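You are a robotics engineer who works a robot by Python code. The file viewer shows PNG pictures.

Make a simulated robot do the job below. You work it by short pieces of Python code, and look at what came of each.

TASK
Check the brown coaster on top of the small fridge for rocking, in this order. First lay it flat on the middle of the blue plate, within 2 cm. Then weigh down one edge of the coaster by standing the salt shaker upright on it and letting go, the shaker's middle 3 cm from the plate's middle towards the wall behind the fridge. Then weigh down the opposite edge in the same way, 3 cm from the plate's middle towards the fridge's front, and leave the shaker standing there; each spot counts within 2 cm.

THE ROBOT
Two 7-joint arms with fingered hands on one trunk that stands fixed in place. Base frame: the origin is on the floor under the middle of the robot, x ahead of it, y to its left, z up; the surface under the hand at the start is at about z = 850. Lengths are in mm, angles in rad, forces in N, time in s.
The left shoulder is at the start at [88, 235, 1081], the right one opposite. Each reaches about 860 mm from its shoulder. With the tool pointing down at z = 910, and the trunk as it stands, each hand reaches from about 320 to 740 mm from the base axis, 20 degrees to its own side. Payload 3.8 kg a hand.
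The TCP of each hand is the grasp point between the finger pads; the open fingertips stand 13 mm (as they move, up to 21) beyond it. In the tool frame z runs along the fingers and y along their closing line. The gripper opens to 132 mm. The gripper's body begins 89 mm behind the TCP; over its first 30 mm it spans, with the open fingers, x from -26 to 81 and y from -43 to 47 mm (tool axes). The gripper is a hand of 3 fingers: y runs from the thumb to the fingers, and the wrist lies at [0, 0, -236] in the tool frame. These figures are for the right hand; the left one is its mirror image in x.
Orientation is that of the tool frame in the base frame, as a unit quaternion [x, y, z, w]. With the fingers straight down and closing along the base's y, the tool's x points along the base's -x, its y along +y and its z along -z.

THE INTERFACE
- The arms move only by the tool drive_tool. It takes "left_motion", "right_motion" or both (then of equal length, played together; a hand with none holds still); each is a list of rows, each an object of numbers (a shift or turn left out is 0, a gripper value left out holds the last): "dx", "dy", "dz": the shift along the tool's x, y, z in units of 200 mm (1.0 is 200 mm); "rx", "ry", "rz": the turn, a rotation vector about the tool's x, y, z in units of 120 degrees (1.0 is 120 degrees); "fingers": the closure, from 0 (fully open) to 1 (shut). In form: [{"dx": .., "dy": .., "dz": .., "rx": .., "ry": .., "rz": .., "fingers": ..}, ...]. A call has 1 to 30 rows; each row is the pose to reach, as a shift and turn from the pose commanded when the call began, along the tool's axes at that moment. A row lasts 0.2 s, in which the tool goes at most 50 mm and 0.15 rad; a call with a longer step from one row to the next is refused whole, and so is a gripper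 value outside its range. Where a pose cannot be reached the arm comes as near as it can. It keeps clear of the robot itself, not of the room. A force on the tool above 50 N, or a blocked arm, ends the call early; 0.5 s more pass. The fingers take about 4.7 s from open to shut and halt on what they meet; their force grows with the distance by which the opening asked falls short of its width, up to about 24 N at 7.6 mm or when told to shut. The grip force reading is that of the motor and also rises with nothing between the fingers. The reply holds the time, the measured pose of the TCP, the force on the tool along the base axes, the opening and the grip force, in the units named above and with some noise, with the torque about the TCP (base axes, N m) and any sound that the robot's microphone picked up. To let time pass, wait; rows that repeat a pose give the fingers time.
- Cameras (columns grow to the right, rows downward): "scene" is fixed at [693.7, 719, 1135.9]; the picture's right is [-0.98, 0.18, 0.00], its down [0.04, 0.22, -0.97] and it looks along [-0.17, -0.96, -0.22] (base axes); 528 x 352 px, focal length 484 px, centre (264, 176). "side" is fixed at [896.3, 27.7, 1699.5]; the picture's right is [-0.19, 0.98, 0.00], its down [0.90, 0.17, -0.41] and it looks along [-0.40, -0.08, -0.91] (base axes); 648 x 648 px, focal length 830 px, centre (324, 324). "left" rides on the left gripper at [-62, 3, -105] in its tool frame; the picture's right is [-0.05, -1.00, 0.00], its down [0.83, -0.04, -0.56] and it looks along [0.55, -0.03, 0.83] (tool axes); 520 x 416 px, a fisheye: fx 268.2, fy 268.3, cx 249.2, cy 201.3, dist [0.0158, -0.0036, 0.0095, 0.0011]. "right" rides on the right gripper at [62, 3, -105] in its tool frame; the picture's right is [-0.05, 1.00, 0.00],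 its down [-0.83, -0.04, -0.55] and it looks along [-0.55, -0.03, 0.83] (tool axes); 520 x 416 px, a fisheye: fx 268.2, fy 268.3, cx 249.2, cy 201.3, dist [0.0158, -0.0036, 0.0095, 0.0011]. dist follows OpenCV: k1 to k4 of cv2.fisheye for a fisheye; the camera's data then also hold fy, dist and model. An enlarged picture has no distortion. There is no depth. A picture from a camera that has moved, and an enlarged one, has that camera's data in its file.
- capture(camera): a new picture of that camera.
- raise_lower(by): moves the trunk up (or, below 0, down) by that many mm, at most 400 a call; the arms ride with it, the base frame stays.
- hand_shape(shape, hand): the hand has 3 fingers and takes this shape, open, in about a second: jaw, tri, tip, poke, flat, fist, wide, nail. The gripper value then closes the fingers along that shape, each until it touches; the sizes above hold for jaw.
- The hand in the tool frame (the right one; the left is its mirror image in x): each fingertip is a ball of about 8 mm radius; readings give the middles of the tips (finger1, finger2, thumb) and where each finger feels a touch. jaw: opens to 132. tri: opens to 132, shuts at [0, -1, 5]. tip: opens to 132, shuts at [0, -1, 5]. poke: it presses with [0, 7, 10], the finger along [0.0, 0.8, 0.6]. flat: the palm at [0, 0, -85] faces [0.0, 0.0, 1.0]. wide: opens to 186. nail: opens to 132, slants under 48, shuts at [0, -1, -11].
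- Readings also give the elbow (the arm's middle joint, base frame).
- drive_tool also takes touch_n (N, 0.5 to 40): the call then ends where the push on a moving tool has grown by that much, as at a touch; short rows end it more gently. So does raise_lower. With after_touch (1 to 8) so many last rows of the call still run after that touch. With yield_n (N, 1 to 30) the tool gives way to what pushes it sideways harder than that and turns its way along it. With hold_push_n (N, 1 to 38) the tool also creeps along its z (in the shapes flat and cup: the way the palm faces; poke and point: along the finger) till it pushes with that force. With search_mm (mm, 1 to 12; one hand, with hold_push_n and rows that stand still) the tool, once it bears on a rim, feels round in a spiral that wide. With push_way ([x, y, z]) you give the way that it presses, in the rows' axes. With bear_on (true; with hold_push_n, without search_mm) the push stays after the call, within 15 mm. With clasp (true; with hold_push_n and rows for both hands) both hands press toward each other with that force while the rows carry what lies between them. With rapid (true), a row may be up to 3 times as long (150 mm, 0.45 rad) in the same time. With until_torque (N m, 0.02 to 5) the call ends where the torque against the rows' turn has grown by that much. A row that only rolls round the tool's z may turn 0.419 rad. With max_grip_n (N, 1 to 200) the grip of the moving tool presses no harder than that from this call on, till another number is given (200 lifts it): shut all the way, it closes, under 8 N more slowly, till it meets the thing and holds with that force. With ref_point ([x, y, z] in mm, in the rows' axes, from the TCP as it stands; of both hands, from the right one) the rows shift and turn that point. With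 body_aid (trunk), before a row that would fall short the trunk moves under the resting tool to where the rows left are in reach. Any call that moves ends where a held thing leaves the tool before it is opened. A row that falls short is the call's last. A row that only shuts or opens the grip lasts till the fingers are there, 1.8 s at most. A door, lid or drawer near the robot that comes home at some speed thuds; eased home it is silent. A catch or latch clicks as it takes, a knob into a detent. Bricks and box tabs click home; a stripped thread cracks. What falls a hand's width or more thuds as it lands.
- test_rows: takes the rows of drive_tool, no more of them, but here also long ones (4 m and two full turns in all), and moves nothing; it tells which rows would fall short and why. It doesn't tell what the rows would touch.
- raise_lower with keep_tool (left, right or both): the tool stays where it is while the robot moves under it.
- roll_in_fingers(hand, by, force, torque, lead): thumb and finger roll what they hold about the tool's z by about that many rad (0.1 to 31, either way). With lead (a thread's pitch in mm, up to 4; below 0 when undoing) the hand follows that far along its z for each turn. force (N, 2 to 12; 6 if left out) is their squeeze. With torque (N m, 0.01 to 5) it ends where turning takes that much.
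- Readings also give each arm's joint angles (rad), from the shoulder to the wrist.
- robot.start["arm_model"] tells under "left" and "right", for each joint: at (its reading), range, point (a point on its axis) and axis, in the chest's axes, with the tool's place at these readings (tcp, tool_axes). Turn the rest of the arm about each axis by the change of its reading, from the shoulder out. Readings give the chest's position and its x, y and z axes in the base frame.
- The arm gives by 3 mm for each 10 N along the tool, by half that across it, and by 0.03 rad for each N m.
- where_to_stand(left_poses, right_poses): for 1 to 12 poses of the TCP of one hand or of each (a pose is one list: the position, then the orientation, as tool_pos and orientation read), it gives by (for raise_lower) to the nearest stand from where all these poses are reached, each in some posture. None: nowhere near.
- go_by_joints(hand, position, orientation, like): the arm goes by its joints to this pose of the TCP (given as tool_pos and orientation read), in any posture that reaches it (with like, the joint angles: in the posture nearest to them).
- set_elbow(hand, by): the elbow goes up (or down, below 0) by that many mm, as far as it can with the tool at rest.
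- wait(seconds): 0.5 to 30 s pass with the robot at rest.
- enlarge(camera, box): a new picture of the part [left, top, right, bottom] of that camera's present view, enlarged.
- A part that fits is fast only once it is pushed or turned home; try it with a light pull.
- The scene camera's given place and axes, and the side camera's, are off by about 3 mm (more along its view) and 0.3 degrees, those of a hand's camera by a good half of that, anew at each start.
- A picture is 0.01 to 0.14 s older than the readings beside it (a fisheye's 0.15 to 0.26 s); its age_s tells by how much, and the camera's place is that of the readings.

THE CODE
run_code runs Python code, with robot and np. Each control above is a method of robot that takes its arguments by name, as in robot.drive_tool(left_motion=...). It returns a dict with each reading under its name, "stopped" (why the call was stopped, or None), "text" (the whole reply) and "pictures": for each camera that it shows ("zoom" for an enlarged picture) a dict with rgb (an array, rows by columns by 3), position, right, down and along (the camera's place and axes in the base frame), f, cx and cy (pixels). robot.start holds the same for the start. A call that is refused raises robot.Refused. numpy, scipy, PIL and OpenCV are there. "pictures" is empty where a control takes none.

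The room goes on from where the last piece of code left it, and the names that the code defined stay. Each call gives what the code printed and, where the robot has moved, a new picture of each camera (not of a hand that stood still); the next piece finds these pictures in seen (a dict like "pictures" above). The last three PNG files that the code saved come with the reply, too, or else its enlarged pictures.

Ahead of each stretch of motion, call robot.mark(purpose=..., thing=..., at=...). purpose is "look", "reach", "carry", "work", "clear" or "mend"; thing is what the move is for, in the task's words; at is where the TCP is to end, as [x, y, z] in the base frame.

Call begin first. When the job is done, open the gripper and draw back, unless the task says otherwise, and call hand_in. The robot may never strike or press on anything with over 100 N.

Request:
begin()

```text
The code runs in /workdir/runs/start0.
clock: 0.0
left_tool_pos: [492.2, 192.2, 1018.0]
left_orientation: [-0.001, 1.0, 0.0, 0.0]
left_ft_force: [0.0, 0.3, 0.1]
left_wrist_torque: [0.0, 0.02, 0.01]
left_finger_gap: 131.9
left_finger_force: 0.0
left_shape: jaw
left_fingertips: [[-12.9, 74.5, 4.4], [11.8, 73.9, 4.9], [0.3, -74.5, 4.2]]
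left_joint angles: [1.958, 1.162, -0.906, 1.759, -1.34, 1.948, -0.457]
left_elbow: [342.5, 421.7, 1137.8]
right_tool_pos: [534.5, -207.9, 1043.2]
right_orientation: [0.0, 1.0, 0.001, 0.0]
right_ft_force: [0.5, 0.3, 0.4]
right_wrist_torque: [-0.02, 0.03, -0.01]
right_finger_gap: 132.0
right_finger_force: 0.0
right_shape: jaw
right_fingertips: [[12.6, 73.6, 5.6], [-10.9, 73.6, 5.2], [0.4, -75.0, 4.0]]
right_joint angles: [2.019, 1.112, -0.92, 1.529, -1.407, 2.011, 2.513]
right_elbow: [352.3, -409.7, 1145.6]
trunk travel left (down, up): [-375.0, 107.0]
chest position: [41.2, -0.0, 1075.6]
chest axes: [[0.8929, 0.0003, -0.4502], [-0.0004, 1.0, 0.0], [0.4502, 0.0002, 0.8929]]
at 0 s; pictures: scene, right, left, side
```

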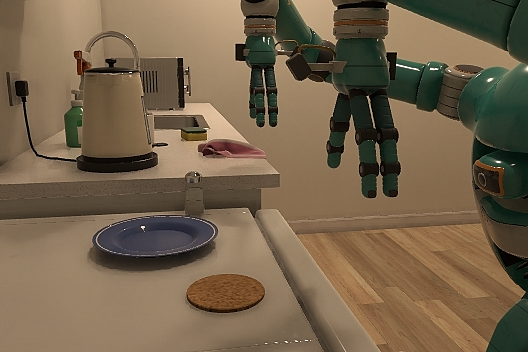

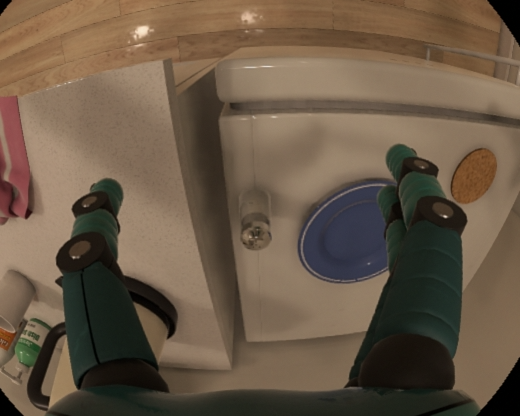

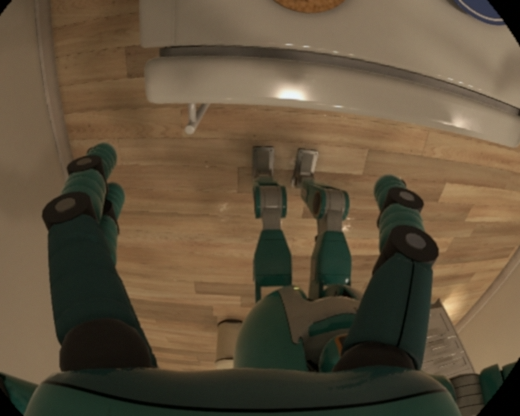

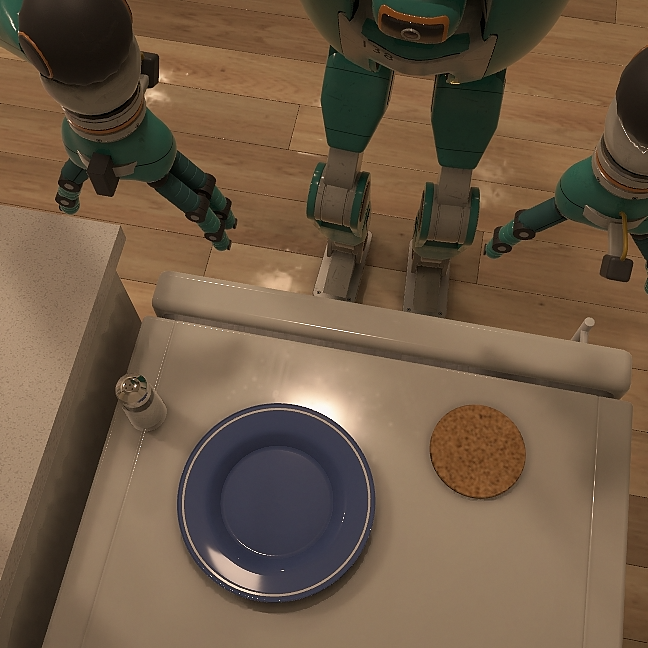

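```python
import pickle
S=robot.start
print(S.keys())
for k,p in S['pictures'].items():
    print(k,{kk:(v if kk!='rgb' else v.shape) for kk,v in p.items()})
print(S['arm_model'])
Z={}
Z['side_co']=robot.enlarge(camera='side',box=[418,390,538,510])
Z['side_sh']=robot.enlarge(camera='side',box=[90,350,200,460])
Z['side_pl']=robot.enlarge(camera='side',box=[160,385,400,625])
print(Z['side_co']['text'])
print({kk:(v if kk!='rgb' else v.shape) for kk,v in Z['side_co']['pictures']['zoom'].items()})
```

```text
dict_keys(['stopped', 'text', 'clock', 'left_tool_pos', 'left_orientation', 'left_ft_force', 'left_wrist_torque', 'left_finger_gap', 'left_finger_force', 'left_shape', 'left_fingertips', 'left_joint angles', 'left_elbow', 'right_tool_pos', 'right_orientation', 'right_ft_force', 'right_wrist_torque', 'right_finger_gap', 'right_finger_force', 'right_shape', 'right_fingertips', 'right_joint angles', 'right_elbow', 'trunk travel left (down, up)', 'chest position', 'chest axes', 'pictures', 'arm_model'])
scene {'position': array([ 693.7,  719. , 1135.9]), 'right': array([-0.984,  0.178,  0.   ]), 'down': array([ 0.0396,  0.219 , -0.9749]), 'along': array([-0.1736, -0.9594, -0.2225]), 'f': 483.6, 'cx': 264.0, 'cy': 176.0, 'age_s': 0.085, 'rgb': (352, 528, 3)}
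right {'position': array([ 472.9, -203.6, 1147.3]), 'right': array([ 0.0501,  0.9988, -0.0012]), 'down': array([ 0.8294, -0.0409,  0.5571]), 'along': array([ 0.5564, -0.0289, -0.8305]), 'f': 268.2, 'cx': 249.2, 'cy': 201.3, 'fy': 268.3, 'dist': array([ 0.0158, -0.0036,  0.0095,  0.0011]), 'model': 'fisheye', 'age_s': 0.18, 'rgb': (416, 520, 3)}
left {'position': array([ 552.8,  193.9, 1121.4]), 'right': array([ 5.310e-02, -9.986e-01, -1.000e-04]), 'down': array([-0.8306, -0.0443,  0.555 ]), 'along': array([-0.5542, -0.0294, -0.8318]), 'f': 268.2, 'cx': 249.2, 'cy': 201.3, 'fy': 268.3, 'dist': array([ 0.0158, -0.0036,  0.0095,  0.0011]), 'model': 'fisheye', 'age_s': 0.193, 'rgb': (416, 520, 3)}
side {'position': array([ 896.3,   27.7, 1699.5]), 'right': array([-0.1915,  0.9815,  0.    ]), 'down': array([ 0.8968,  0.175 , -0.4064]), 'along': array([-0.3989, -0.0778, -0.9137]), 'f': 830.0, 'cx': 324.0, 'cy': 324.0, 'age_s': 0.032, 'rgb': (648, 648, 3)}
{'left': {'at': [1.95896, 1.16309, -0.90513, 1.75912, -1.34041, 1.94814, -0.45728], 'range': [[-1.15192, 2.96706], [-0.40143, 2.56563], [-2.56563, 2.56563], [0.03491, 2.51327], [-2.86234, 2.86234], [-2.00713, 2.00713], [-3.00197, 3.00197]], 'point': [[20.0, 173.9, 0.0], [38.9, 234.6, 26.9], [97.1, 297.8, 71.3], [242.4, 423.8, 193.1], [280.8, 359.3, 258.8], [321.5, 190.6, 362.9], [346.3, 190.6, 313.7]], 'axis': [[0.0, -0.9553, -0.2955], [-0.3784, -0.2735, 0.8843], [-0.6018, -0.6532, -0.4596], [0.732, -0.2208, -0.6446], [-0.2012, 0.8337, -0.5142], [0.8009, 0.4423, 0.4037], [-0.4502, 0.0002, 0.8929]], 'slides': [False, False, False, False, False, False, False], 'tcp': [427.9, 190.6, 151.8], 'tool_axes': [[-0.8929, -0.0008, -0.4502], [-0.0006, 1.0, -0.0005], [0.4502, -0.0002, -0.8929]]}, 'right': {'at': [2.01882, 1.1109, -0.91909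, 1.52961, -1.40639, 2.00992, 2.51415], 'range': [[-1.15192, 2.96706], [-0.40143, 2.56563], [-2.56563, 2.56563], [0.03491, 2.51327], [-2.86234, 2.86234], [-2.00713, 2.00713], [-3.00197, 3.00197]], 'point': [[20.0, -173.9, 0.0], [38.4, -234.3, 27.9], [98.4, -292.7, 76.2], [246.1, -406.7, 206.6], [291.0, -355.7, 279.6], [348.1, -207.4, 404.9], [372.9, -207.4, 355.8]], 'axis': [[0.0, -0.9553, 0.2955], [0.4332, -0.2664, -0.8611], [0.6208, -0.6044, 0.4993], [-0.7407, -0.2436, 0.6261], [0.2821, 0.733, 0.619], [-0.7227, 0.5867, -0.3654], [0.4512, 0.0, -0.8925]], 'slides': [False, False, False, False, False, False, False], 'tcp': [454.8, -207.4, 193.9], 'tool_axes': [[-0.8924, -0.0005, -0.4512], [-0.0004, 1.0, -0.0003], [0.4512, 0.0, -0.8925]]}}
5.40 times; it has an f, cx and cy of its own
{'position': array([ 896.3,   27.7, 1699.5]), 'right': array([-0.1915,  0.9815,  0.    ]), 'down': array([ 0.8968,  0.175 , -0.4064]), 'along': array([-0.3989, -0.0778, -0.9137]), 'f': 4481.7, 'cx': -507.6, 'cy': -356.4, 'age_s': 0.032, 'rgb': (648, 648, 3)}
at 0 s; pictures: 002_zoom.png, 003_zoom.png, 004_zoom.png
```

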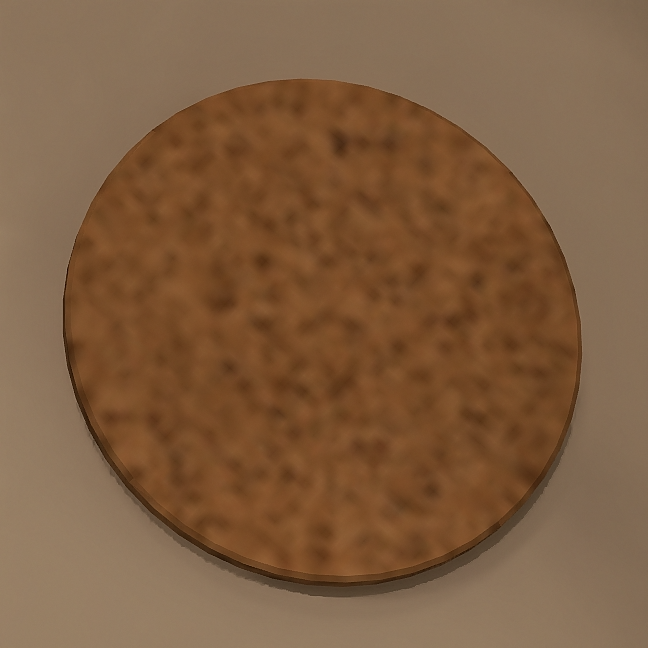

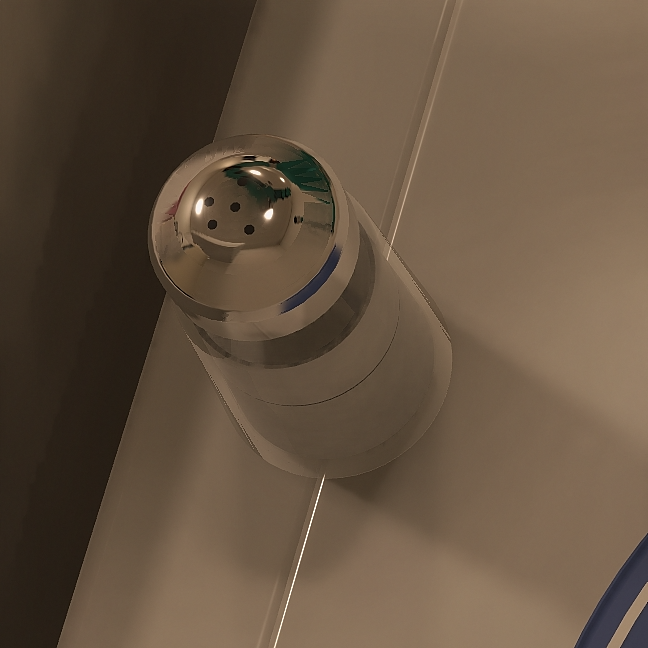

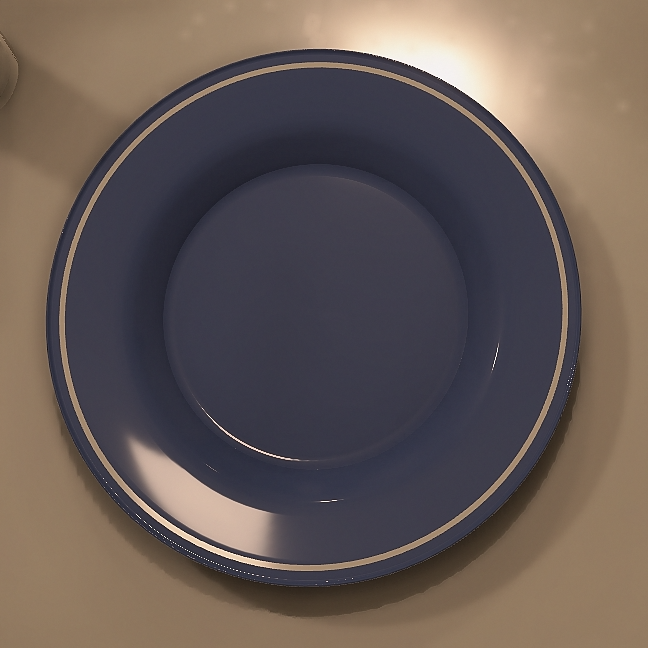

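```python
Z['sc_co']=robot.enlarge(camera='scene',box=[176,260,276,326])
Z['sc_sh']=robot.enlarge(camera='scene',box=[150,165,240,225])
Z['sc_pl']=robot.enlarge(camera='scene',box=[80,190,230,290])
```

```text
at 0 s; pictures: 005_zoom.png, 006_zoom.png, 007_zoom.png
```

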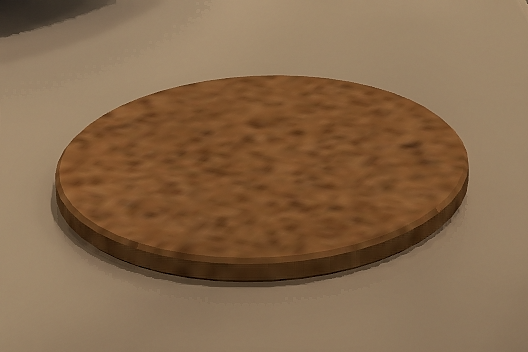

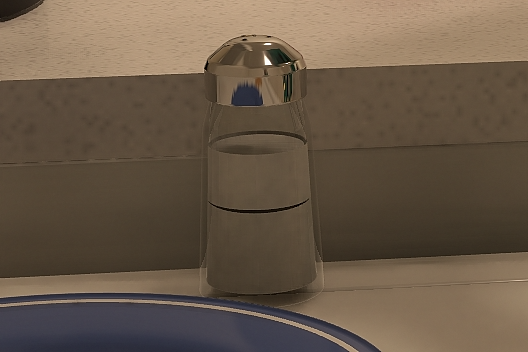

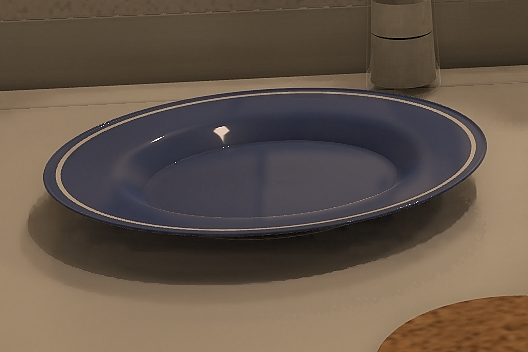

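```python
import cv2
from scipy.optimize import least_squares
from scipy.spatial.transform import Rotation as Rot
from PIL import Image
def zp(k): return Z[k]['pictures']['zoom']
def ray(p,u,v):
    if p.get('model')=='fisheye':
        K=np.array([[p['f'],0,p['cx']],[0,p['fy'],p['cy']],[0,0,1.]])
        xy=cv2.fisheye.undistortPoints(np.array([[[u,v]]],float),K,np.array(p['dist'],float))[0,0]
    else: xy=[(u-p['cx'])/p['f'],(v-p['cy'])/p['f']]
    d=np.array(p['along'])+xy[0]*np.array(p['right'])+xy[1]*np.array(p['down'])
    return np.array(p['position'],float),d/np.linalg.norm(d)
def onz(p,u,v,z):
    o,d=ray(p,u,v); return o+d*(z-o[2])/d[2]
def proj(p,X):
    X=np.atleast_2d(X)-p['position']
    c=np.stack([X@p['right'],X@p['down'],X@p['along']],1)
    if p.get('model')=='fisheye':
        r=np.hypot(c[:,0],c[:,1]); th=np.arctan2(r,c[:,2]); k=p['dist']
        td=th*(1+k[0]*th**2+k[1]*th**4+k[2]*th**6+k[3]*th**8)
        return np.stack([p['cx']+p['f']*td*c[:,0]/r,p['cy']+p['fy']*td*c[:,1]/r],1)
    return np.stack([p['cx']+p['f']*c[:,0]/c[:,2],p['cy']+p['f']*c[:,1]/c[:,2]],1)
def tri(*obs):
    A=np.zeros((3,3));b=np.zeros(3);R=[]
    for p,u,v in obs:
        o,d=ray(p,u,v);M=np.eye(3)-np.outer(d,d);A+=M;b+=M@o;R.append((o,M))
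    X=np.linalg.solve(A,b);return X,[np.linalg.norm(M@(X-o)) for o,M in R]
def fitc(P):
    P=np.array(P)[:,:2];A=np.c_[2*P,np.ones(len(P))];s=np.linalg.lstsq(A,(P**2).sum(1),rcond=None)[0]
    c=s[:2];r=np.sqrt(s[2]+c@c);return c.round(1),round(r,1),round(np.std(np.linalg.norm(P-c,axis=1)),2)
def fit3(obs,x0):
    def f(x): return [np.linalg.norm(onz(p,u,v,x[2])[:2]-x[:2])-x[3] for p,pts in obs for u,v in pts]
    s=least_squares(f,x0);return s.x.round(1),np.abs(s.fun).max().round(2)
co_side=[(305,79),(155,129),(80,236),(65,300),(80,388),(140,492),(230,556),(335,579),(430,562),(500,520),(560,440),(580,350),(566,262),(512,174),(420,104)]
co_sc=[(275,75),(150,95),(80,130),(56,175),(90,224),(160,253),(250,262),(340,254),(420,225),(468,165),(440,118),(370,86)]
print('coaster top',fit3([(zp('side_co'),co_side),(zp('sc_co'),co_sc)],[640,150,856,50]))
for z in (850,856,860): print(z,fitc([onz(zp('side_co'),*q,z) for q in co_side]),fitc([onz(zp('sc_co'),*q,z) for q in co_sc]))
pl_side=[(315,65),(62,315),(565,315),(315,567),(135,140),(490,135),(135,490),(490,495)]
# white ring automatically
for k in ('side_pl','sc_pl'):
    im=zp(k)['rgb'].astype(float)
    blue=(im[...,2]>im[...,0]).astype(np.uint8)
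    blue=cv2.morphologyEx(blue,cv2.MORPH_OPEN,np.ones((2,2)))
    pts=cv2.findNonZero(blue); h=cv2.convexHull(pts); m=np.zeros(blue.shape,np.uint8); cv2.fillConvexPoly(m,h,1)
    Z[k+'_hull']=h[:,0,:]
    print(k,len(h))
pl_sc=[(300,93),(150,112),(57,175),(100,215),(230,231),(380,211),(473,147),(420,107)]
print('plate ring',fit3([(zp('side_pl'),pl_side),(zp('sc_pl'),pl_sc)],[700,-50,870,100]))
print('plate hull',fit3([(zp('side_pl'),Z['side_pl_hull']),(zp('sc_pl'),Z['sc_pl_hull'])],[700,-50,870,100]))
w_side=[(318,164),(164,315),(468,315),(310,464),(210,420),(210,207),(425,207)]
w_sc=[(141,192),(200,152),(290,140),(370,151),(398,175),(340,207),(240,217),(170,210)]
print('well',fit3([(zp('side_pl'),w_side),(zp('sc_pl'),w_sc)],[700,-50,860,60]))
print('shaker top',tri((zp('side_sh'),235,207),(zp('sc_sh'),254,36)))
```

```text
coaster top (array([638. , 141.2, 852. ,  49.9]), np.float64(1.99))
850 (array([636.4, 141.4]), np.float64(49.8), np.float64(0.22)) (array([639. , 137.3]), np.float64(50.7), np.float64(0.4))
856 (array([638.2, 140.6]), np.float64(49.4), np.float64(0.22)) (array([640.1, 149.5]), np.float64(49.6), np.float64(0.39))
860 (array([639.4, 140.1]), np.float64(49.2), np.float64(0.22)) (array([640.9, 157.6]), np.float64(48.9), np.float64(0.39))
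side_pl 130
sc_pl 75
plate ring (array([731.4, -53.2, 866.9,  93.8]), np.float64(3.48))
plate hull (array([730.9, -53.3, 867.1,  99.6]), np.float64(3.32))
well (array([730.8, -53.3, 855.6,  55.8]), np.float64(4.99))
shaker top (array([ 664.35790277, -210.39531343,  936.05981291]), [np.float64(1.0475087139520036), np.float64(1.0475087139520551)])
at 0 s; pictures: none, as the robot has not moved
```

```python
for z in (864,868,872): print(z,fitc([onz(zp('side_pl'),*q,z) for q in pl_side]),fitc([onz(zp('sc_pl'),*q,z) for q in pl_sc]))
for z in (852,856,860): print(z,fitc([onz(zp('side_pl'),*q,z) for q in w_side]),fitc([onz(zp('sc_pl'),*q,z) for q in w_sc]))
Z['r_sh']=robot.enlarge(camera='right',box=[205,180,305,260])
Z['r_pl']=robot.enlarge(camera='right',box=[280,165,440,293])
Z['r_co']=robot.enlarge(camera='right',box=[420,135,520,215])
```

```text
864 (array([728.7, -53.8]), np.float64(93.7), np.float64(0.79)) (array([733.9, -61.5]), np.float64(95.3), np.float64(0.9))
868 (array([729.5, -53.4]), np.float64(93.2), np.float64(0.79)) (array([733.3, -50. ]), np.float64(93.9), np.float64(0.89))
872 (array([730.3, -53.1]), np.float64(92.8), np.float64(0.78)) (array([732.8, -38.5]), np.float64(92.5), np.float64(0.87))
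852 (array([728. , -53.9]), np.float64(57.0), np.float64(0.47)) (array([733.4, -62.9]), np.float64(55.5), np.float64(2.81))
856 (array([728.8, -53.5]), np.float64(56.7), np.float64(0.47)) (array([732.8, -51.9]), np.float64(54.7), np.float64(2.77))
860 (array([729.6, -53.1]), np.float64(56.5), np.float64(0.46)) (array([732.3, -40.8]), np.float64(54.0), np.float64(2.73))
at 0 s; pictures: 008_zoom.png, 009_zoom.png, 010_zoom.png
```

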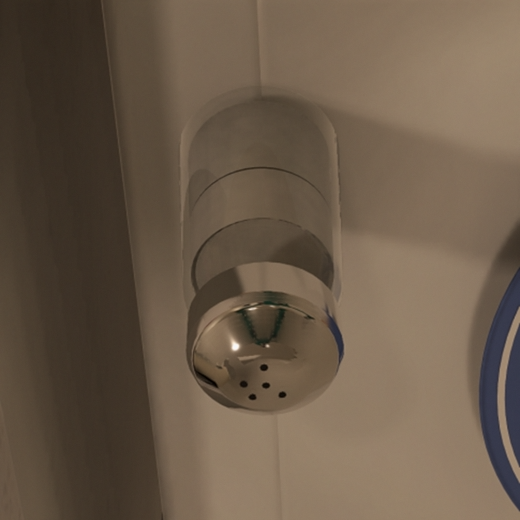

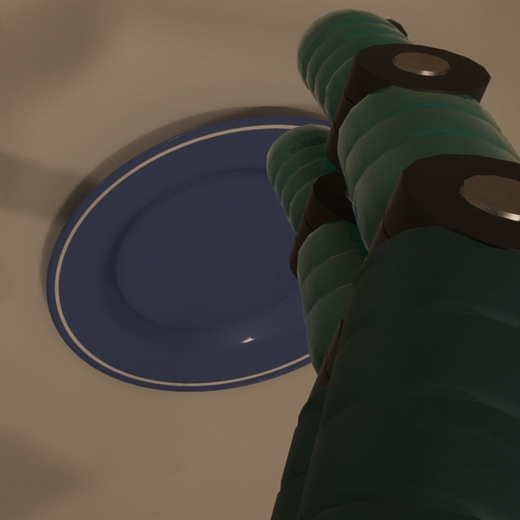

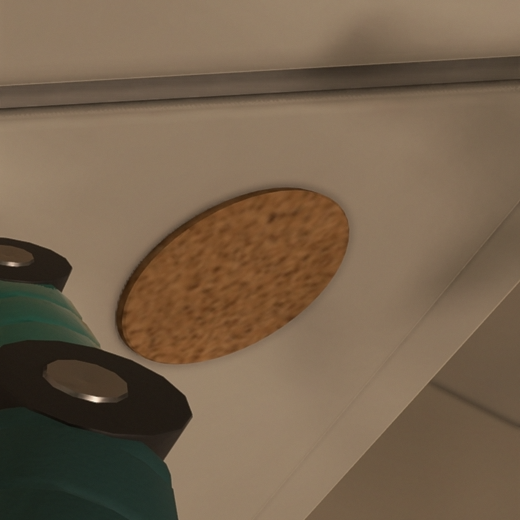

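```python
print('shaker',tri((zp('side_sh'),235,207),(zp('sc_sh'),254,36),(zp('r_sh'),266,385)),tri((zp('side_sh'),235,207),(zp('r_sh'),266,385)))
co_r=[(290,190),(349,228),(330,280),(260,338),(180,363),(122,322),(150,258),(220,207)]
pl_r=[(280,126),(180,144),(100,196),(58,285),(100,360),(200,385),(280,368)]
for z in (850,855,860): print(z,fitc([onz(zp('r_co'),*q,z) for q in co_r]))
for z in (864,868,872): print(z,fitc([onz(zp('r_pl'),*q,z) for q in pl_r]))
L=S['pictures']['left'];Sd=S['pictures']['side'];Sc=S['pictures']['scene'];Rr=S['pictures']['right']
print('left cam: coaster near edge',[onz(L,*q,855).round(1) for q in [(310,13),(275,1),(345,1)]])
print('fridge front edge',[onz(Sd,*q,850).round(1) for q in [(145,317),(400,360),(630,401)]])
print('fridge seams',[onz(Sd,*q,850).round(1) for q in [(173,322),(85,640),(598,398),(586,640)]])
print('fridge right cam',[onz(Rr,*q,850).round(1) for q in [(222,114),(247,341),(360,329),(500,124)]])
# shaker profile from scene
p=zp('sc_sh')
def ony(p,u,v,C):
    o,d=ray(p,u,v); n=np.r_[(C-o)[:2],0]; t=((C-o)@n)/(d@n); return o+d*t
C=np.array([664,-210,900.])
for a,b in [((204,68),(306,66)),((205,98),(306,95)),((202,150),(312,145)),((200,290),(324,283))]:
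    A=ony(p,*a,C);B=ony(p,*b,C);print(A.round(1),B.round(1),np.linalg.norm(A-B).round(1))
p=zp('sc_co');A=onz(p,250,262,852);print(A,ony(p,250,281,A),ony(p,250,258,A))
Z['l_co']=robot.enlarge(camera='left',box=[250,0,370,60])
```

```text
shaker (array([ 665.74465963, -207.34994751,  938.96871763]), [np.float64(2.551176009536544), np.float64(2.5353313282202623), np.float64(2.5692593134230113)]) (array([ 665.24654463, -207.05905474,  943.19774194]), [np.float64(1.224017993938608), np.float64(1.2240179939386413)])
850 (array([643.9, 153.2]), np.float64(51.3), np.float64(0.53))
855 (array([641. , 147.2]), np.float64(50.4), np.float64(0.52))
860 (array([638.1, 141.2]), np.float64(49.6), np.float64(0.51))
864 (array([741.1, -43. ]), np.float64(97.0), np.float64(0.58))
868 (array([737.3, -45.3]), np.float64(95.6), np.float64(0.57))
872 (array([733.5, -47.6]), np.float64(94.2), np.float64(0.56))
left cam: coaster near edge [array([587.3, 139.4, 855. ]), array([595.1, 172.7, 855. ]), array([605.4, 106.8, 855. ])]
fridge front edge [array([ 555.5, -243.8,  850. ]), array([551.9,  45.6, 850. ]), array([551.4, 295.8, 850. ])]
fridge seams [array([ 555.4, -211.3,  850. ]), array([ 894.5, -205.9,  850. ]), array([554.5, 261.8, 850. ]), array([802.5, 265.2, 850. ])]
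fridge right cam [array([ 551.9, -238.7,  850. ]), array([1069.8, -239.1,  850. ]), array([1056.2,   34.9,  850. ]), array([549.9, 173. , 850. ])]
[ 682.1 -210.6  925.5] [ 648.6 -209.5  925. ] 33.6
[ 682.1 -210.6  915.3] [ 648.8 -209.5  915.1] 33.3
[ 683.8 -210.6  897.5] [ 647.3 -209.5  897.8] 36.5
[ 686.2 -210.7  848.8] [ 644.6 -209.4  849.4] 41.6
[647.47850854 190.77522227 852.        ] [647.56589117 190.76757599 847.28840696] [647.46015221 190.77682851 852.98975678]
at 0 s; pictures: 011_zoom.png
```

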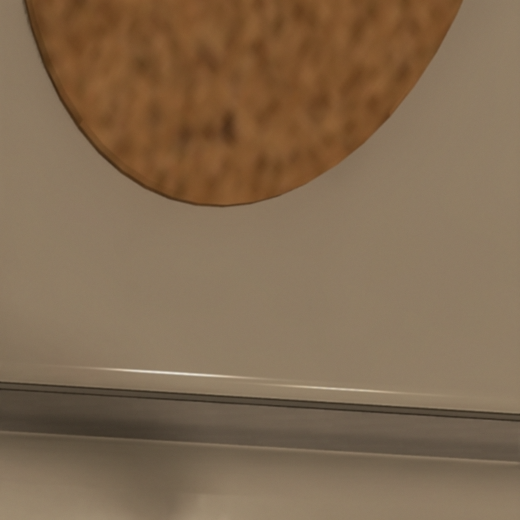

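```python
print(fitc([onz(zp('l_co'),*q,856) for q in [(29,0),(50,80),(100,156),(160,195),(222,206),(290,191),(350,152),(420,75),(463,0)]]))
R0=Rot.from_quat([0,1,0,0])
def ori(yaw=0,tilt=0,tdir=None):
    # yaw about base z; tilt: fingers lean towards direction tdir (deg) 
    if tdir is None: tdir=yaw
    ax=np.array([np.sin(np.radians(tdir)),-np.cos(np.radians(tdir)),0])
    return Rot.from_rotvec(ax*np.radians(tilt))*Rot.from_euler('z',yaw,degrees=True)*R0
print(ori(0,30).apply([0,0,1]))
def P(pos,R): return [float(v) for v in list(pos)+list(R.as_quat())]
for hand in ('left','right'):
  for yaw in (-90,-45,0,45,90):
    r=robot.where_to_stand(**{hand+'_poses':[P([638,141,868],ori(yaw)),P([731,-52,878],ori(yaw)),P([731,-52,930],ori(yaw))]})
    print(hand,yaw,r['text'])
for tilt in (0,20,45,70):
  for yaw in (0,20):
    r=robot.where_to_stand(right_poses=[P([665,-208,905],ori(yaw,tilt)),P([761,-52,918],ori(yaw,tilt)),P([701,-52,918],ori(yaw,tilt)),P([761,-52,960],ori(yaw,tilt))])
    print(tilt,yaw,r['text'])
```

```text
(array([635.2, 145.9]), np.float64(48.6), np.float64(0.37))
[ 0.5        0.        -0.8660254]
left -90 by: None
left -45 by: None
left 0 by: None
left 45 by: None
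left 90 by: None
right -90 by: None
right -45 by: None
right 0 by: None
right 45 by: None
right 90 by: None
0 0 by: None
0 20 by: None
20 0 by: None
20 20 by: None
45 0 by: 0.0
45 20 by: 0.0
70 0 by: 0.0
70 20 by: 0.0
at 0 s; pictures: scene, side
```

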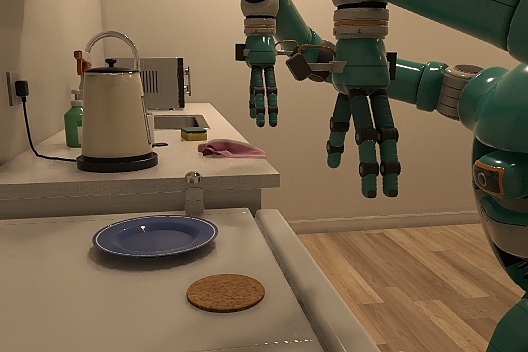

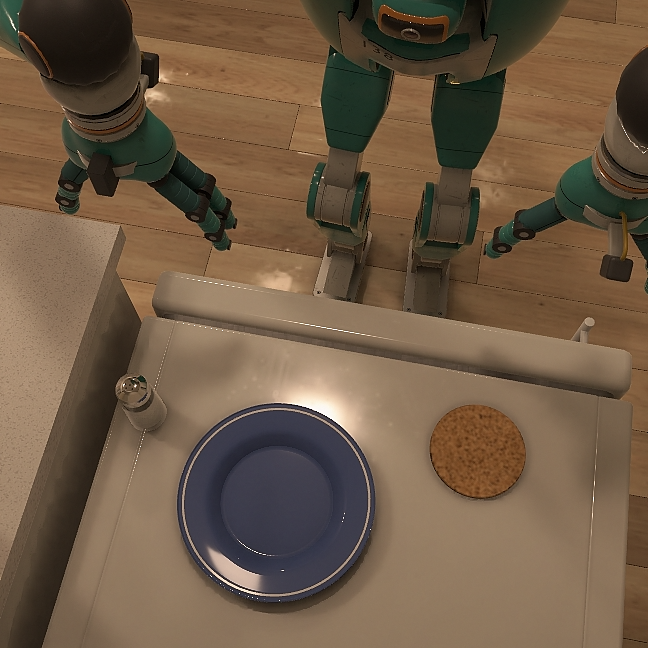

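```python
for hand,yaws in (('left',(-24,)),('right',(16,))):
  for yaw in yaws:
   for tilt in (3,6,9,12,15,18,21,25,30):
    r=robot.where_to_stand(**{hand+'_poses':[P([731,-52,876],ori(yaw,tilt)),P([725,-50,900],ori(yaw,tilt))]})
    r2=robot.where_to_stand(**{hand+'_poses':[P([638,141,868],ori(yaw,tilt))]})
    r3=robot.where_to_stand(**{hand+'_poses':[P([638,141,868],ori(34 if hand=='right' else -10,tilt))]})
    print(hand,yaw,tilt,r['text'],'|',r2['text'],'|',r3['text'])
for tilt in (22,25,30,35,40):
    yaw=15
    r=robot.where_to_stand(right_poses=[P([665,-208,905],ori(yaw,tilt)),P([761,-52,918],ori(yaw,tilt)),P([701,-52,918],ori(yaw,tilt)),P([761,-52,960],ori(yaw,tilt))])
    print(tilt,yaw,r['text'])
```

```text
left -24 3 by: None | by: 0.0 | by: 0.0
left -24 6 by: None | by: 0.0 | by: 0.0
left -24 9 by: None | by: 0.0 | by: 0.0
left -24 12 by: None | by: 0.0 | by: 0.0
left -24 15 by: None | by: 0.0 | by: 0.0
left -24 18 by: None | by: 0.0 | by: 0.0
left -24 21 by: None | by: 0.0 | by: 0.0
left -24 25 by: None | by: 0.0 | by: 0.0
left -24 30 by: -100.0 | by: 0.0 | by: 0.0
right 16 3 by: None | by: None | by: None
right 16 6 by: None | by: None | by: None
right 16 9 by: None | by: None | by: None
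right 16 12 by: None | by: None | by: None
right 16 15 by: None | by: None | by: None
right 16 18 by: -100.0 | by: None | by: -100.0
right 16 21 by: -100.0 | by: 0.0 | by: 0.0
right 16 25 by: -100.0 | by: -100.0 | by: -100.0
right 16 30 by: -100.0 | by: -100.0 | by: -100.0
22 15 by: None
25 15 by: None
30 15 by: 0.0
35 15 by: 0.0
40 15 by: 0.0
at 0 s; pictures: scene, side
```

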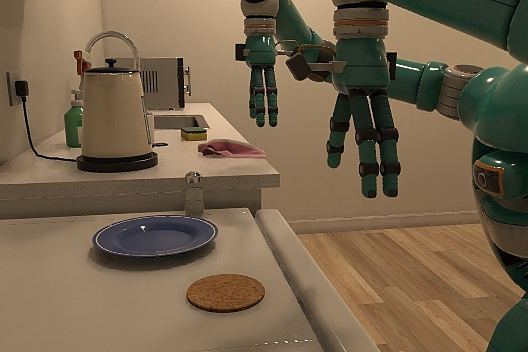

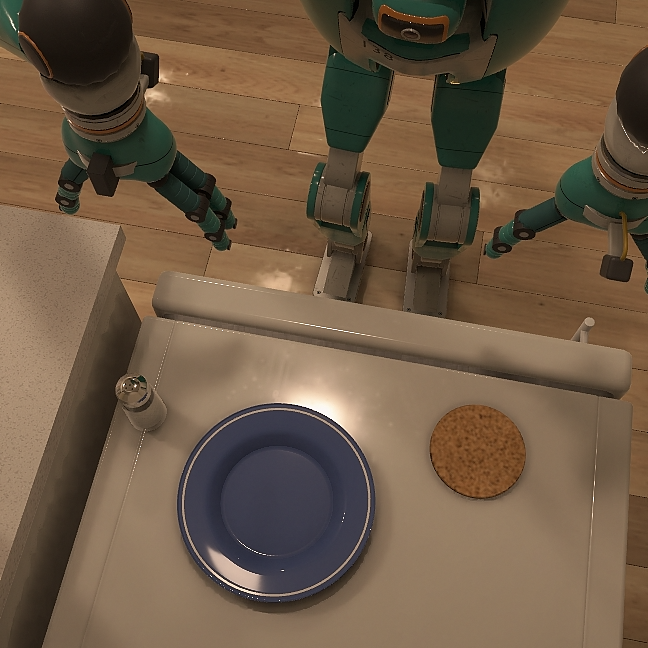

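```python
from scipy.spatial.transform import Slerp
CMD={h:(np.array(S[h+'_tool_pos'],float),Rot.from_quat(S[h+'_orientation'])) for h in ('left','right')}
def rows(hand,poses,fing=None,base=None):
    p0,r0=base or CMD[hand];out=[]
    for i,(p,r) in enumerate(poses):
        d=r0.inv().apply(np.array(p,float)-p0)/200;v=(r0.inv()*r).as_rotvec()/np.radians(120)
        row=dict(zip(('dx','dy','dz','rx','ry','rz'),map(float,np.r_[d,v])))
        if fing is not None:
            f=fing[i] if hasattr(fing,'__len__') else fing
            if f is not None: row['fingers']=float(f)
        out.append(row)
    return out
for tilt in (25,28,32,36,40):
    R=ori(-22,tilt)
    ps=[([630,145,910],R),([630,145,868],R),([640,130,915],R),([722,-48,912],R),([722,-48,876],R)]
    print(tilt,robot.test_rows(left_motion=rows('left',ps))['text'])
a=robot.enlarge(camera='scene',box=[290,70,470,205])
a=robot.enlarge(camera='side',box=[40,100,260,270])
a=robot.enlarge(camera='side',box=[470,150,648,310])
```

```text
25 every row is in reach
left fingertips at the last pose, as now bent (base frame): [[761.0, 14.0, 876.0], [741.0, 22.0, 866.0], [694.0, -120.0, 872.0]]
28 every row is in reach
left fingertips at the last pose, as now bent (base frame): [[761.0, 14.0, 877.0], [741.0, 22.0, 865.0], [695.0, -120.0, 872.0]]
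32 every row is in reach
left fingertips at the last pose, as now bent (base frame): [[761.0, 14.0, 877.0], [742.0, 21.0, 865.0], [695.0, -120.0, 872.0]]
36 every row is in reach
left fingertips at the last pose, as now bent (base frame): [[760.0, 14.0, 878.0], [743.0, 21.0, 864.0], [695.0, -120.0, 872.0]]
40 every row is in reach
left fingertips at the last pose, as now bent (base frame): [[760.0, 14.0, 879.0], [743.0, 21.0, 864.0], [695.0, -120.0, 872.0]]
at 0 s; pictures: scene, side, 096_zoom.png, 097_zoom.png, 098_zoom.png
```

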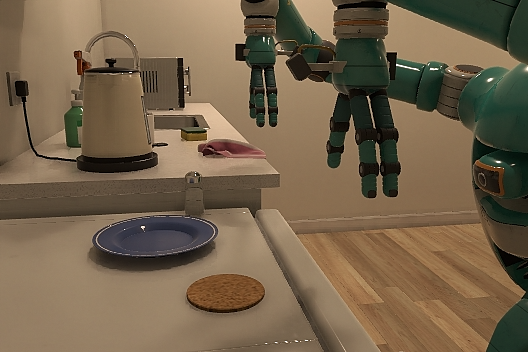

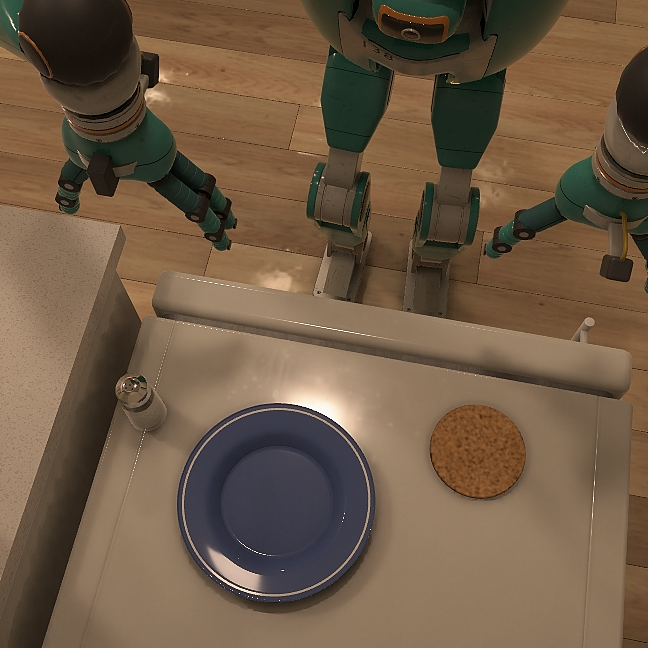

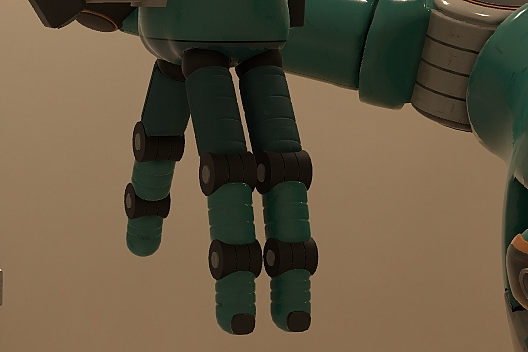

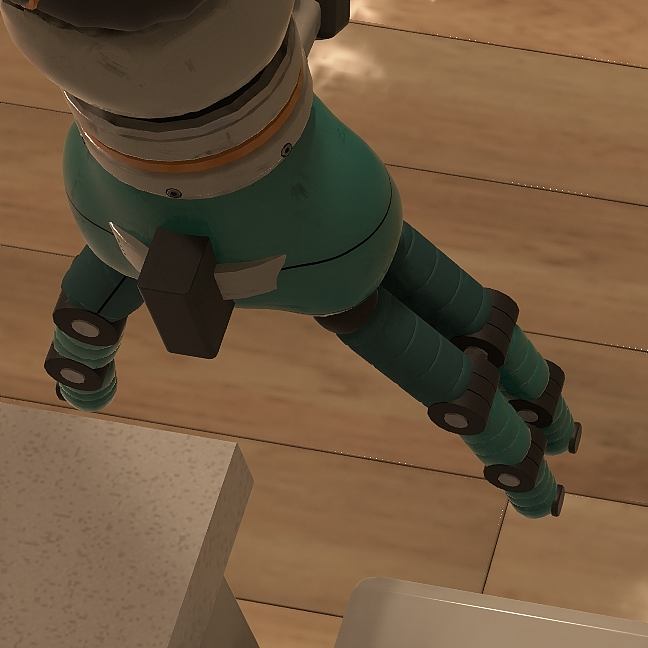

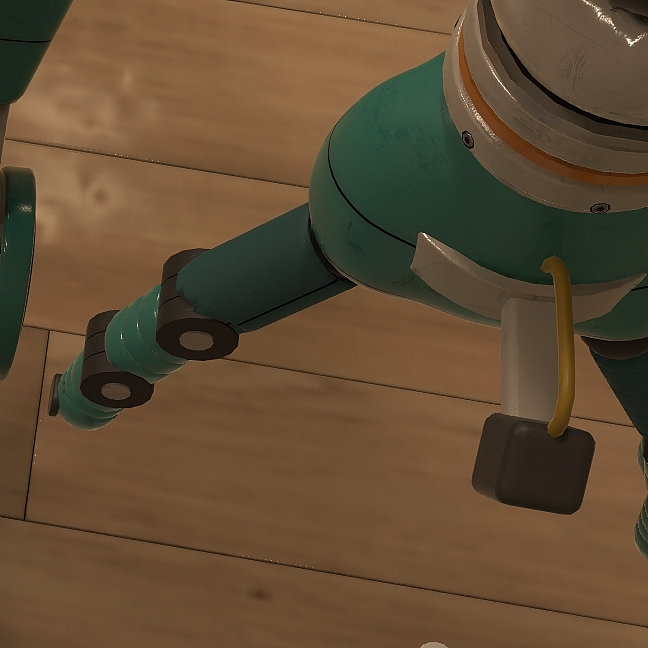

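```python
for tilt in (0,10,15,20,23):
    R=ori(-22,tilt); off=R.apply([0,0,11.])
    ps=[(np.array([638,143,858])-off,R),(np.array([731,-52,895])-off,R),(np.array([731,-52,867])-off,R)]
    print('L',tilt,robot.test_rows(left_motion=rows('left',ps))['text'])
for tilt in (0,5,10,15):
    R=ori(34,tilt);R2=ori(16,tilt)
    ps=[(np.array([638,143,858])-R.apply([0,0,11.]),R),(np.array([731,-52,895])-R2.apply([0,0,11.]),R2),(np.array([731,-52,867])-R2.apply([0,0,11.]),R2)]
    print('R',tilt,robot.test_rows(right_motion=rows('right',ps))['text'])
```

```text
L 0 left hand would fall short: row 2, 3 (row 2: the arm is stretched; short by 114.0 mm and 0.0 rad; no clear posture reaches the last pose from here; with body_aid the robot looks for a place from which the rows are in reach)
left fingertips at the last pose, as now bent (base frame): [[769.0, 10.0, 872.0], [747.0, 19.0, 872.0], [702.0, -123.0, 873.0]]
L 10 left hand would fall short: row 2, 3 (row 2: the arm is stretched; short by 53.0 mm and 0.0 rad; no clear posture reaches the last pose from here; it does with the tool turned by [-0.192, -0.489, 0.0] rad about the base axes; with body_aid the robot looks for a place from which the rows are in reach)
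left fingertips at the last pose, as now bent (base frame): [[768.0, 11.0, 874.0], [746.0, 19.0, 870.0], [701.0, -123.0, 873.0]]
L 15 left hand would fall short: row 2, 3 (row 2: the arm is stretched; short by 23.0 mm and 0.0 rad; no clear posture reaches the last pose from here; it does with the tool turned by [0.192, -0.471, 0.087] rad about the base axes; with body_aid the robot looks for a place from which the rows are in reach)
left fingertips at the last pose, as now bent (base frame): [[767.0, 11.0, 875.0], [746.0, 20.0, 869.0], [700.0, -123.0, 873.0]]
L 20 every row is in reach
left fingertips at the last pose, as now bent (base frame): [[766.0, 11.0, 876.0], [745.0, 20.0, 868.0], [700.0, -123.0, 873.0]]
L 23 every row is in reach
left fingertips at the last pose, as now bent (base frame): [[766.0, 11.0, 876.0], [745.0, 20.0, 867.0], [699.0, -122.0, 873.0]]
R 0 right hand would fall short: row 1, 2, 3 (row 1: the arm is stretched; short by 67.0 mm and 0.105 rad; no clear posture reaches the last pose from here; it does with the tool turned by [0.14, -0.506, 0.0] rad about the base axes; with body_aid the robot looks for a place from which the rows are in reach)
right fingertips at the last pose, as now bent (base frame): [[699.0, 16.0, 872.0], [722.0, 23.0, 872.0], [752.0, -124.0, 874.0]]
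R 5 right hand would fall short: row 1, 2, 3 (row 1: the arm is stretched; short by 35.0 mm and 0.052 rad; no clear posture reaches the last pose from here; it does with the tool turned by [0.454, -0.262, 0.035] rad about the base axes; with body_aid the robot looks for a place from which the rows are in reach)
right fingertips at the last pose, as now bent (base frame): [[699.0, 16.0, 871.0], [722.0, 23.0, 873.0], [751.0, -124.0, 874.0]]
R 10 right hand would fall short: row 2, 3 (row 2: the arm is stretched; short by 21.0 mm and 0.035 rad; the last pose is in reach with the trunk moved by -50.0 mm; with body_aid the robot looks for a place from which the rows are in reach)
right fingertips at the last pose, as now bent (base frame): [[698.0, 16.0, 870.0], [721.0, 22.0, 874.0], [751.0, -124.0, 873.0]]
R 15 every row is in reach
right fingertips at the last pose, as now bent (base frame): [[698.0, 16.0, 869.0], [720.0, 22.0, 875.0], [750.0, -124.0, 873.0]]
at 0 s; pictures: scene, side
```

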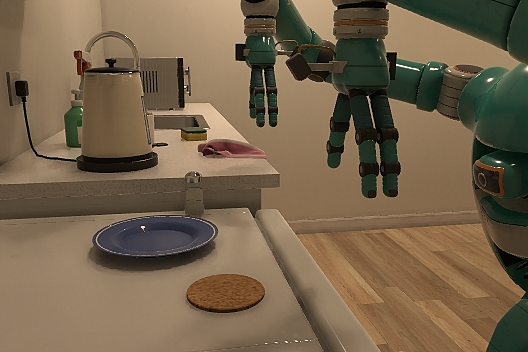

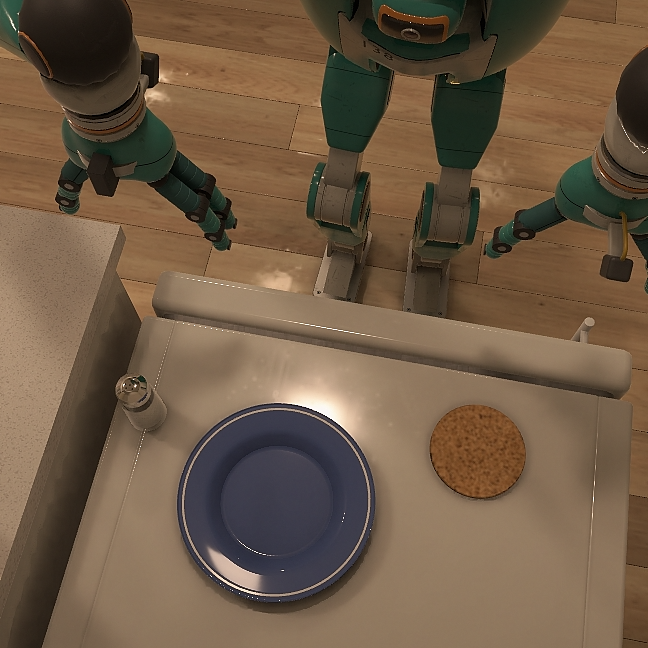

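```python
last=S
def pose(h): return np.array(last[h+'_tool_pos'],float),Rot.from_quat(last[h+'_orientation'])
def ease(n): t=np.arange(1,n+1)/n; return 0.5-0.5*np.cos(np.pi*t)
def bez(Ps,s):
    Ps=[np.array(p,float) for p in Ps]
    while len(Ps)>1: Ps=[a*(1-s)+b*s for a,b in zip(Ps,Ps[1:])]
    return Ps[0]
def path(h,ctrl,R,n,start=None):
    p0,r0=start or pose(h); sl=Slerp([0,1],Rot.concatenate([r0,R]))
    return [(bez([p0]+list(ctrl),s),sl(min(s,1))) for s in ease(n)]
def show(r,h):
    print('stopped',r['stopped'],'clock',r['clock'])
    for ln in r['text'].split('\n'):
        o='right' if h=='left' else 'left'
        if not ln.startswith(o+'_'): print(' ',ln)
def go(h,poses,fing=None,**kw):
    global last
    r=robot.drive_tool(**{h+'_motion':rows(h,poses,fing,pose(h))},**kw); last=r; show(r,h); return r
def level(R,a,b):
    d=R.apply(np.array(a,float)-np.array(b,float)); e=np.r_[d[:2],0]
    ax=np.cross(d,e); ang=np.arcsin(np.linalg.norm(ax)/np.linalg.norm(d)/np.linalg.norm(e))
    return Rot.from_rotvec(ax/np.linalg.norm(ax)*ang)*R
fa,fb=np.array([12,56.5,10.5]),np.array([0,-57,9.8])
Rg=level(ori(-20,27),fa,fb); mid=(fa+fb)/2
CO=np.array([637,143.,858])
tgt=CO+[0,0,35]-Rg.apply(mid)
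ps=path('left',[tgt+[-15,5,50],tgt],Rg,8)
print(robot.test_rows(left_motion=rows('left',ps,None,pose('left')))['text'])
robot.mark(purpose='reach',thing='brown coaster',at=[float(v) for v in CO-Rg.apply(mid)])
r=go('left',ps,0.15*ease(8))
print(tgt,Rg.as_quat())
```

```text
every row is in reach
left fingertips at the last pose, as now bent (base frame): [[674.0, 205.0, 909.0], [654.0, 213.0, 898.0], [613.0, 70.0, 897.0]]
stopped None clock 2.1
  clock: 2.1
  left_tool_pos: [636.5, 140.4, 903.2]
  left_orientation: [0.177, 0.957, -0.016, 0.23]
  left_ft_force: [0.2, 1.0, -0.8]
  left_wrist_torque: [0.0, 0.0, -0.03]
  left_finger_gap: 110.6
  left_finger_force: 0.0
  left_shape: jaw
  left_fingertips: [[-12.1, 60.0, 6.9], [11.8, 60.1, 7.1], [-0.4, -59.0, 5.7]]
  left_joint angles: [1.822, 1.066, -1.138, 1.702, -1.874, 1.326, -0.857]
  left_elbow: [362.4, 406.1, 1088.1]
  left joints allow a turn about the tool's z of: [2.094, -4.363]
  trunk travel left (down, up): [-375.0, 107.0]
  chest position: [40.9, -1.0, 1075.6]
  chest axes: [[0.8945, 0.0, -0.447], [0.0, 1.0, 0.0], [0.447, 0.0, 0.8945]]
[637.61929465 142.37695651 904.76066711] [ 0.17498036  0.95674107 -0.01474031  0.23197224]
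at 2 s; pictures: scene, left, side
```

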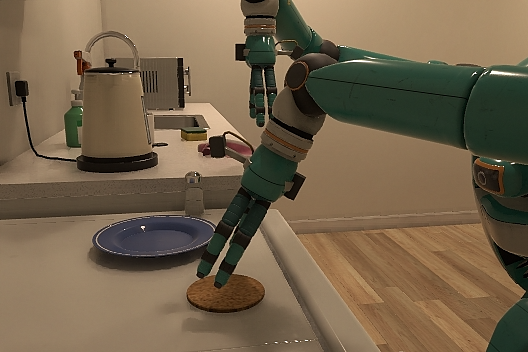

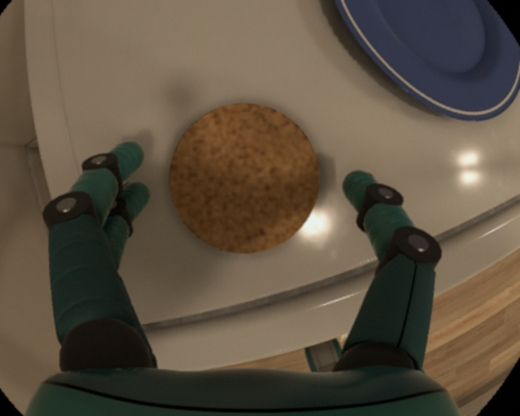

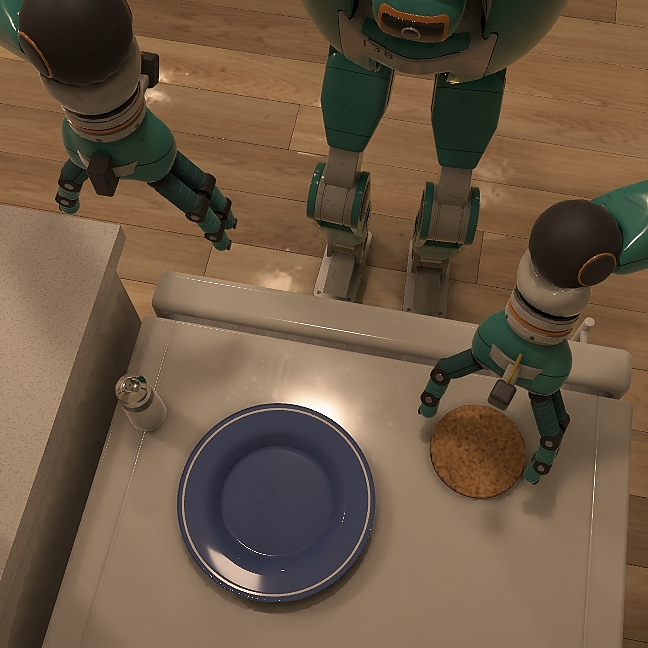

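```python
r=robot.capture(camera='left');print(r['text'])
pl=r['pictures']['left']
z1=robot.enlarge(camera='left',box=[100,50,400,290])['pictures']['zoom']
def coaster_pts(p,thr=0.55):
    im=cv2.GaussianBlur(p['rgb'],(0,0),1).astype(float)
    sat=(im[...,0]-im[...,2])/(im[...,0]+1)
    m=(sat>thr).astype(np.uint8);m=cv2.morphologyEx(m,cv2.MORPH_OPEN,np.ones((5,5)))
    cs,_=cv2.findContours(m,cv2.RETR_EXTERNAL,cv2.CHAIN_APPROX_NONE);c=max(cs,key=cv2.contourArea)[:,0,:]
    return c[::6]+0.0
c=coaster_pts(z1)
for z in (852,856,860): print(z,fitc([onz(z1,*q,z) for q in c]))
p,R=pose('left')
T=p+R.apply(last['left_fingertips']);print(T,proj(z1,T),proj(pl,T))
im=z1['rgb'].copy()
for t,q in zip(T,proj(z1,T)):
    rr=8*z1['f']/((t-z1['position'])@z1['along']);cv2.circle(im,tuple(int(round(v)) for v in q),int(rr),(255,255,0),1)
Image.fromarray(im).resize((1040,1040)).save('a.png')
z2=robot.enlarge(camera='side',box=[400,350,580,530])['pictures']['zoom'];im=z2['rgb'].copy()
for t,q in zip(T,proj(z2,T)):
    rr=8*z2['f']/((t-z2['position'])@z2['along']);cv2.circle(im,tuple(int(round(v)) for v in q),int(rr),(255,255,0),1)
Image.fromarray(im).save('b.png')
z3=robot.enlarge(camera='left',box=[320,0,520,160])['pictures']['zoom'];Image.fromarray(z3['rgb']).save('c.png')
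```

```text
taken
852 (array([640.7, 145.8]), np.float64(49.2), np.float64(0.23))
856 (array([640.8, 145.5]), np.float64(48.0), np.float64(0.22))
860 (array([640.9, 145.3]), np.float64(46.9), np.float64(0.22))
[[670.32111975 191.82940118 905.47344527]
 [650.56740609 199.81893048 894.646709  ]
 [618.89345818  84.35482509 895.28810677]] [[ 77.93064302 251.42168525]
 [ 92.27106572 313.22622444]
 [430.52586594 301.8754094 ]] [[128.04162838 155.03144583]
 [135.56792901 196.51953132]
 [366.76295007 188.8013174 ]]
at 2 s; pictures: a.png, b.png, c.png
```

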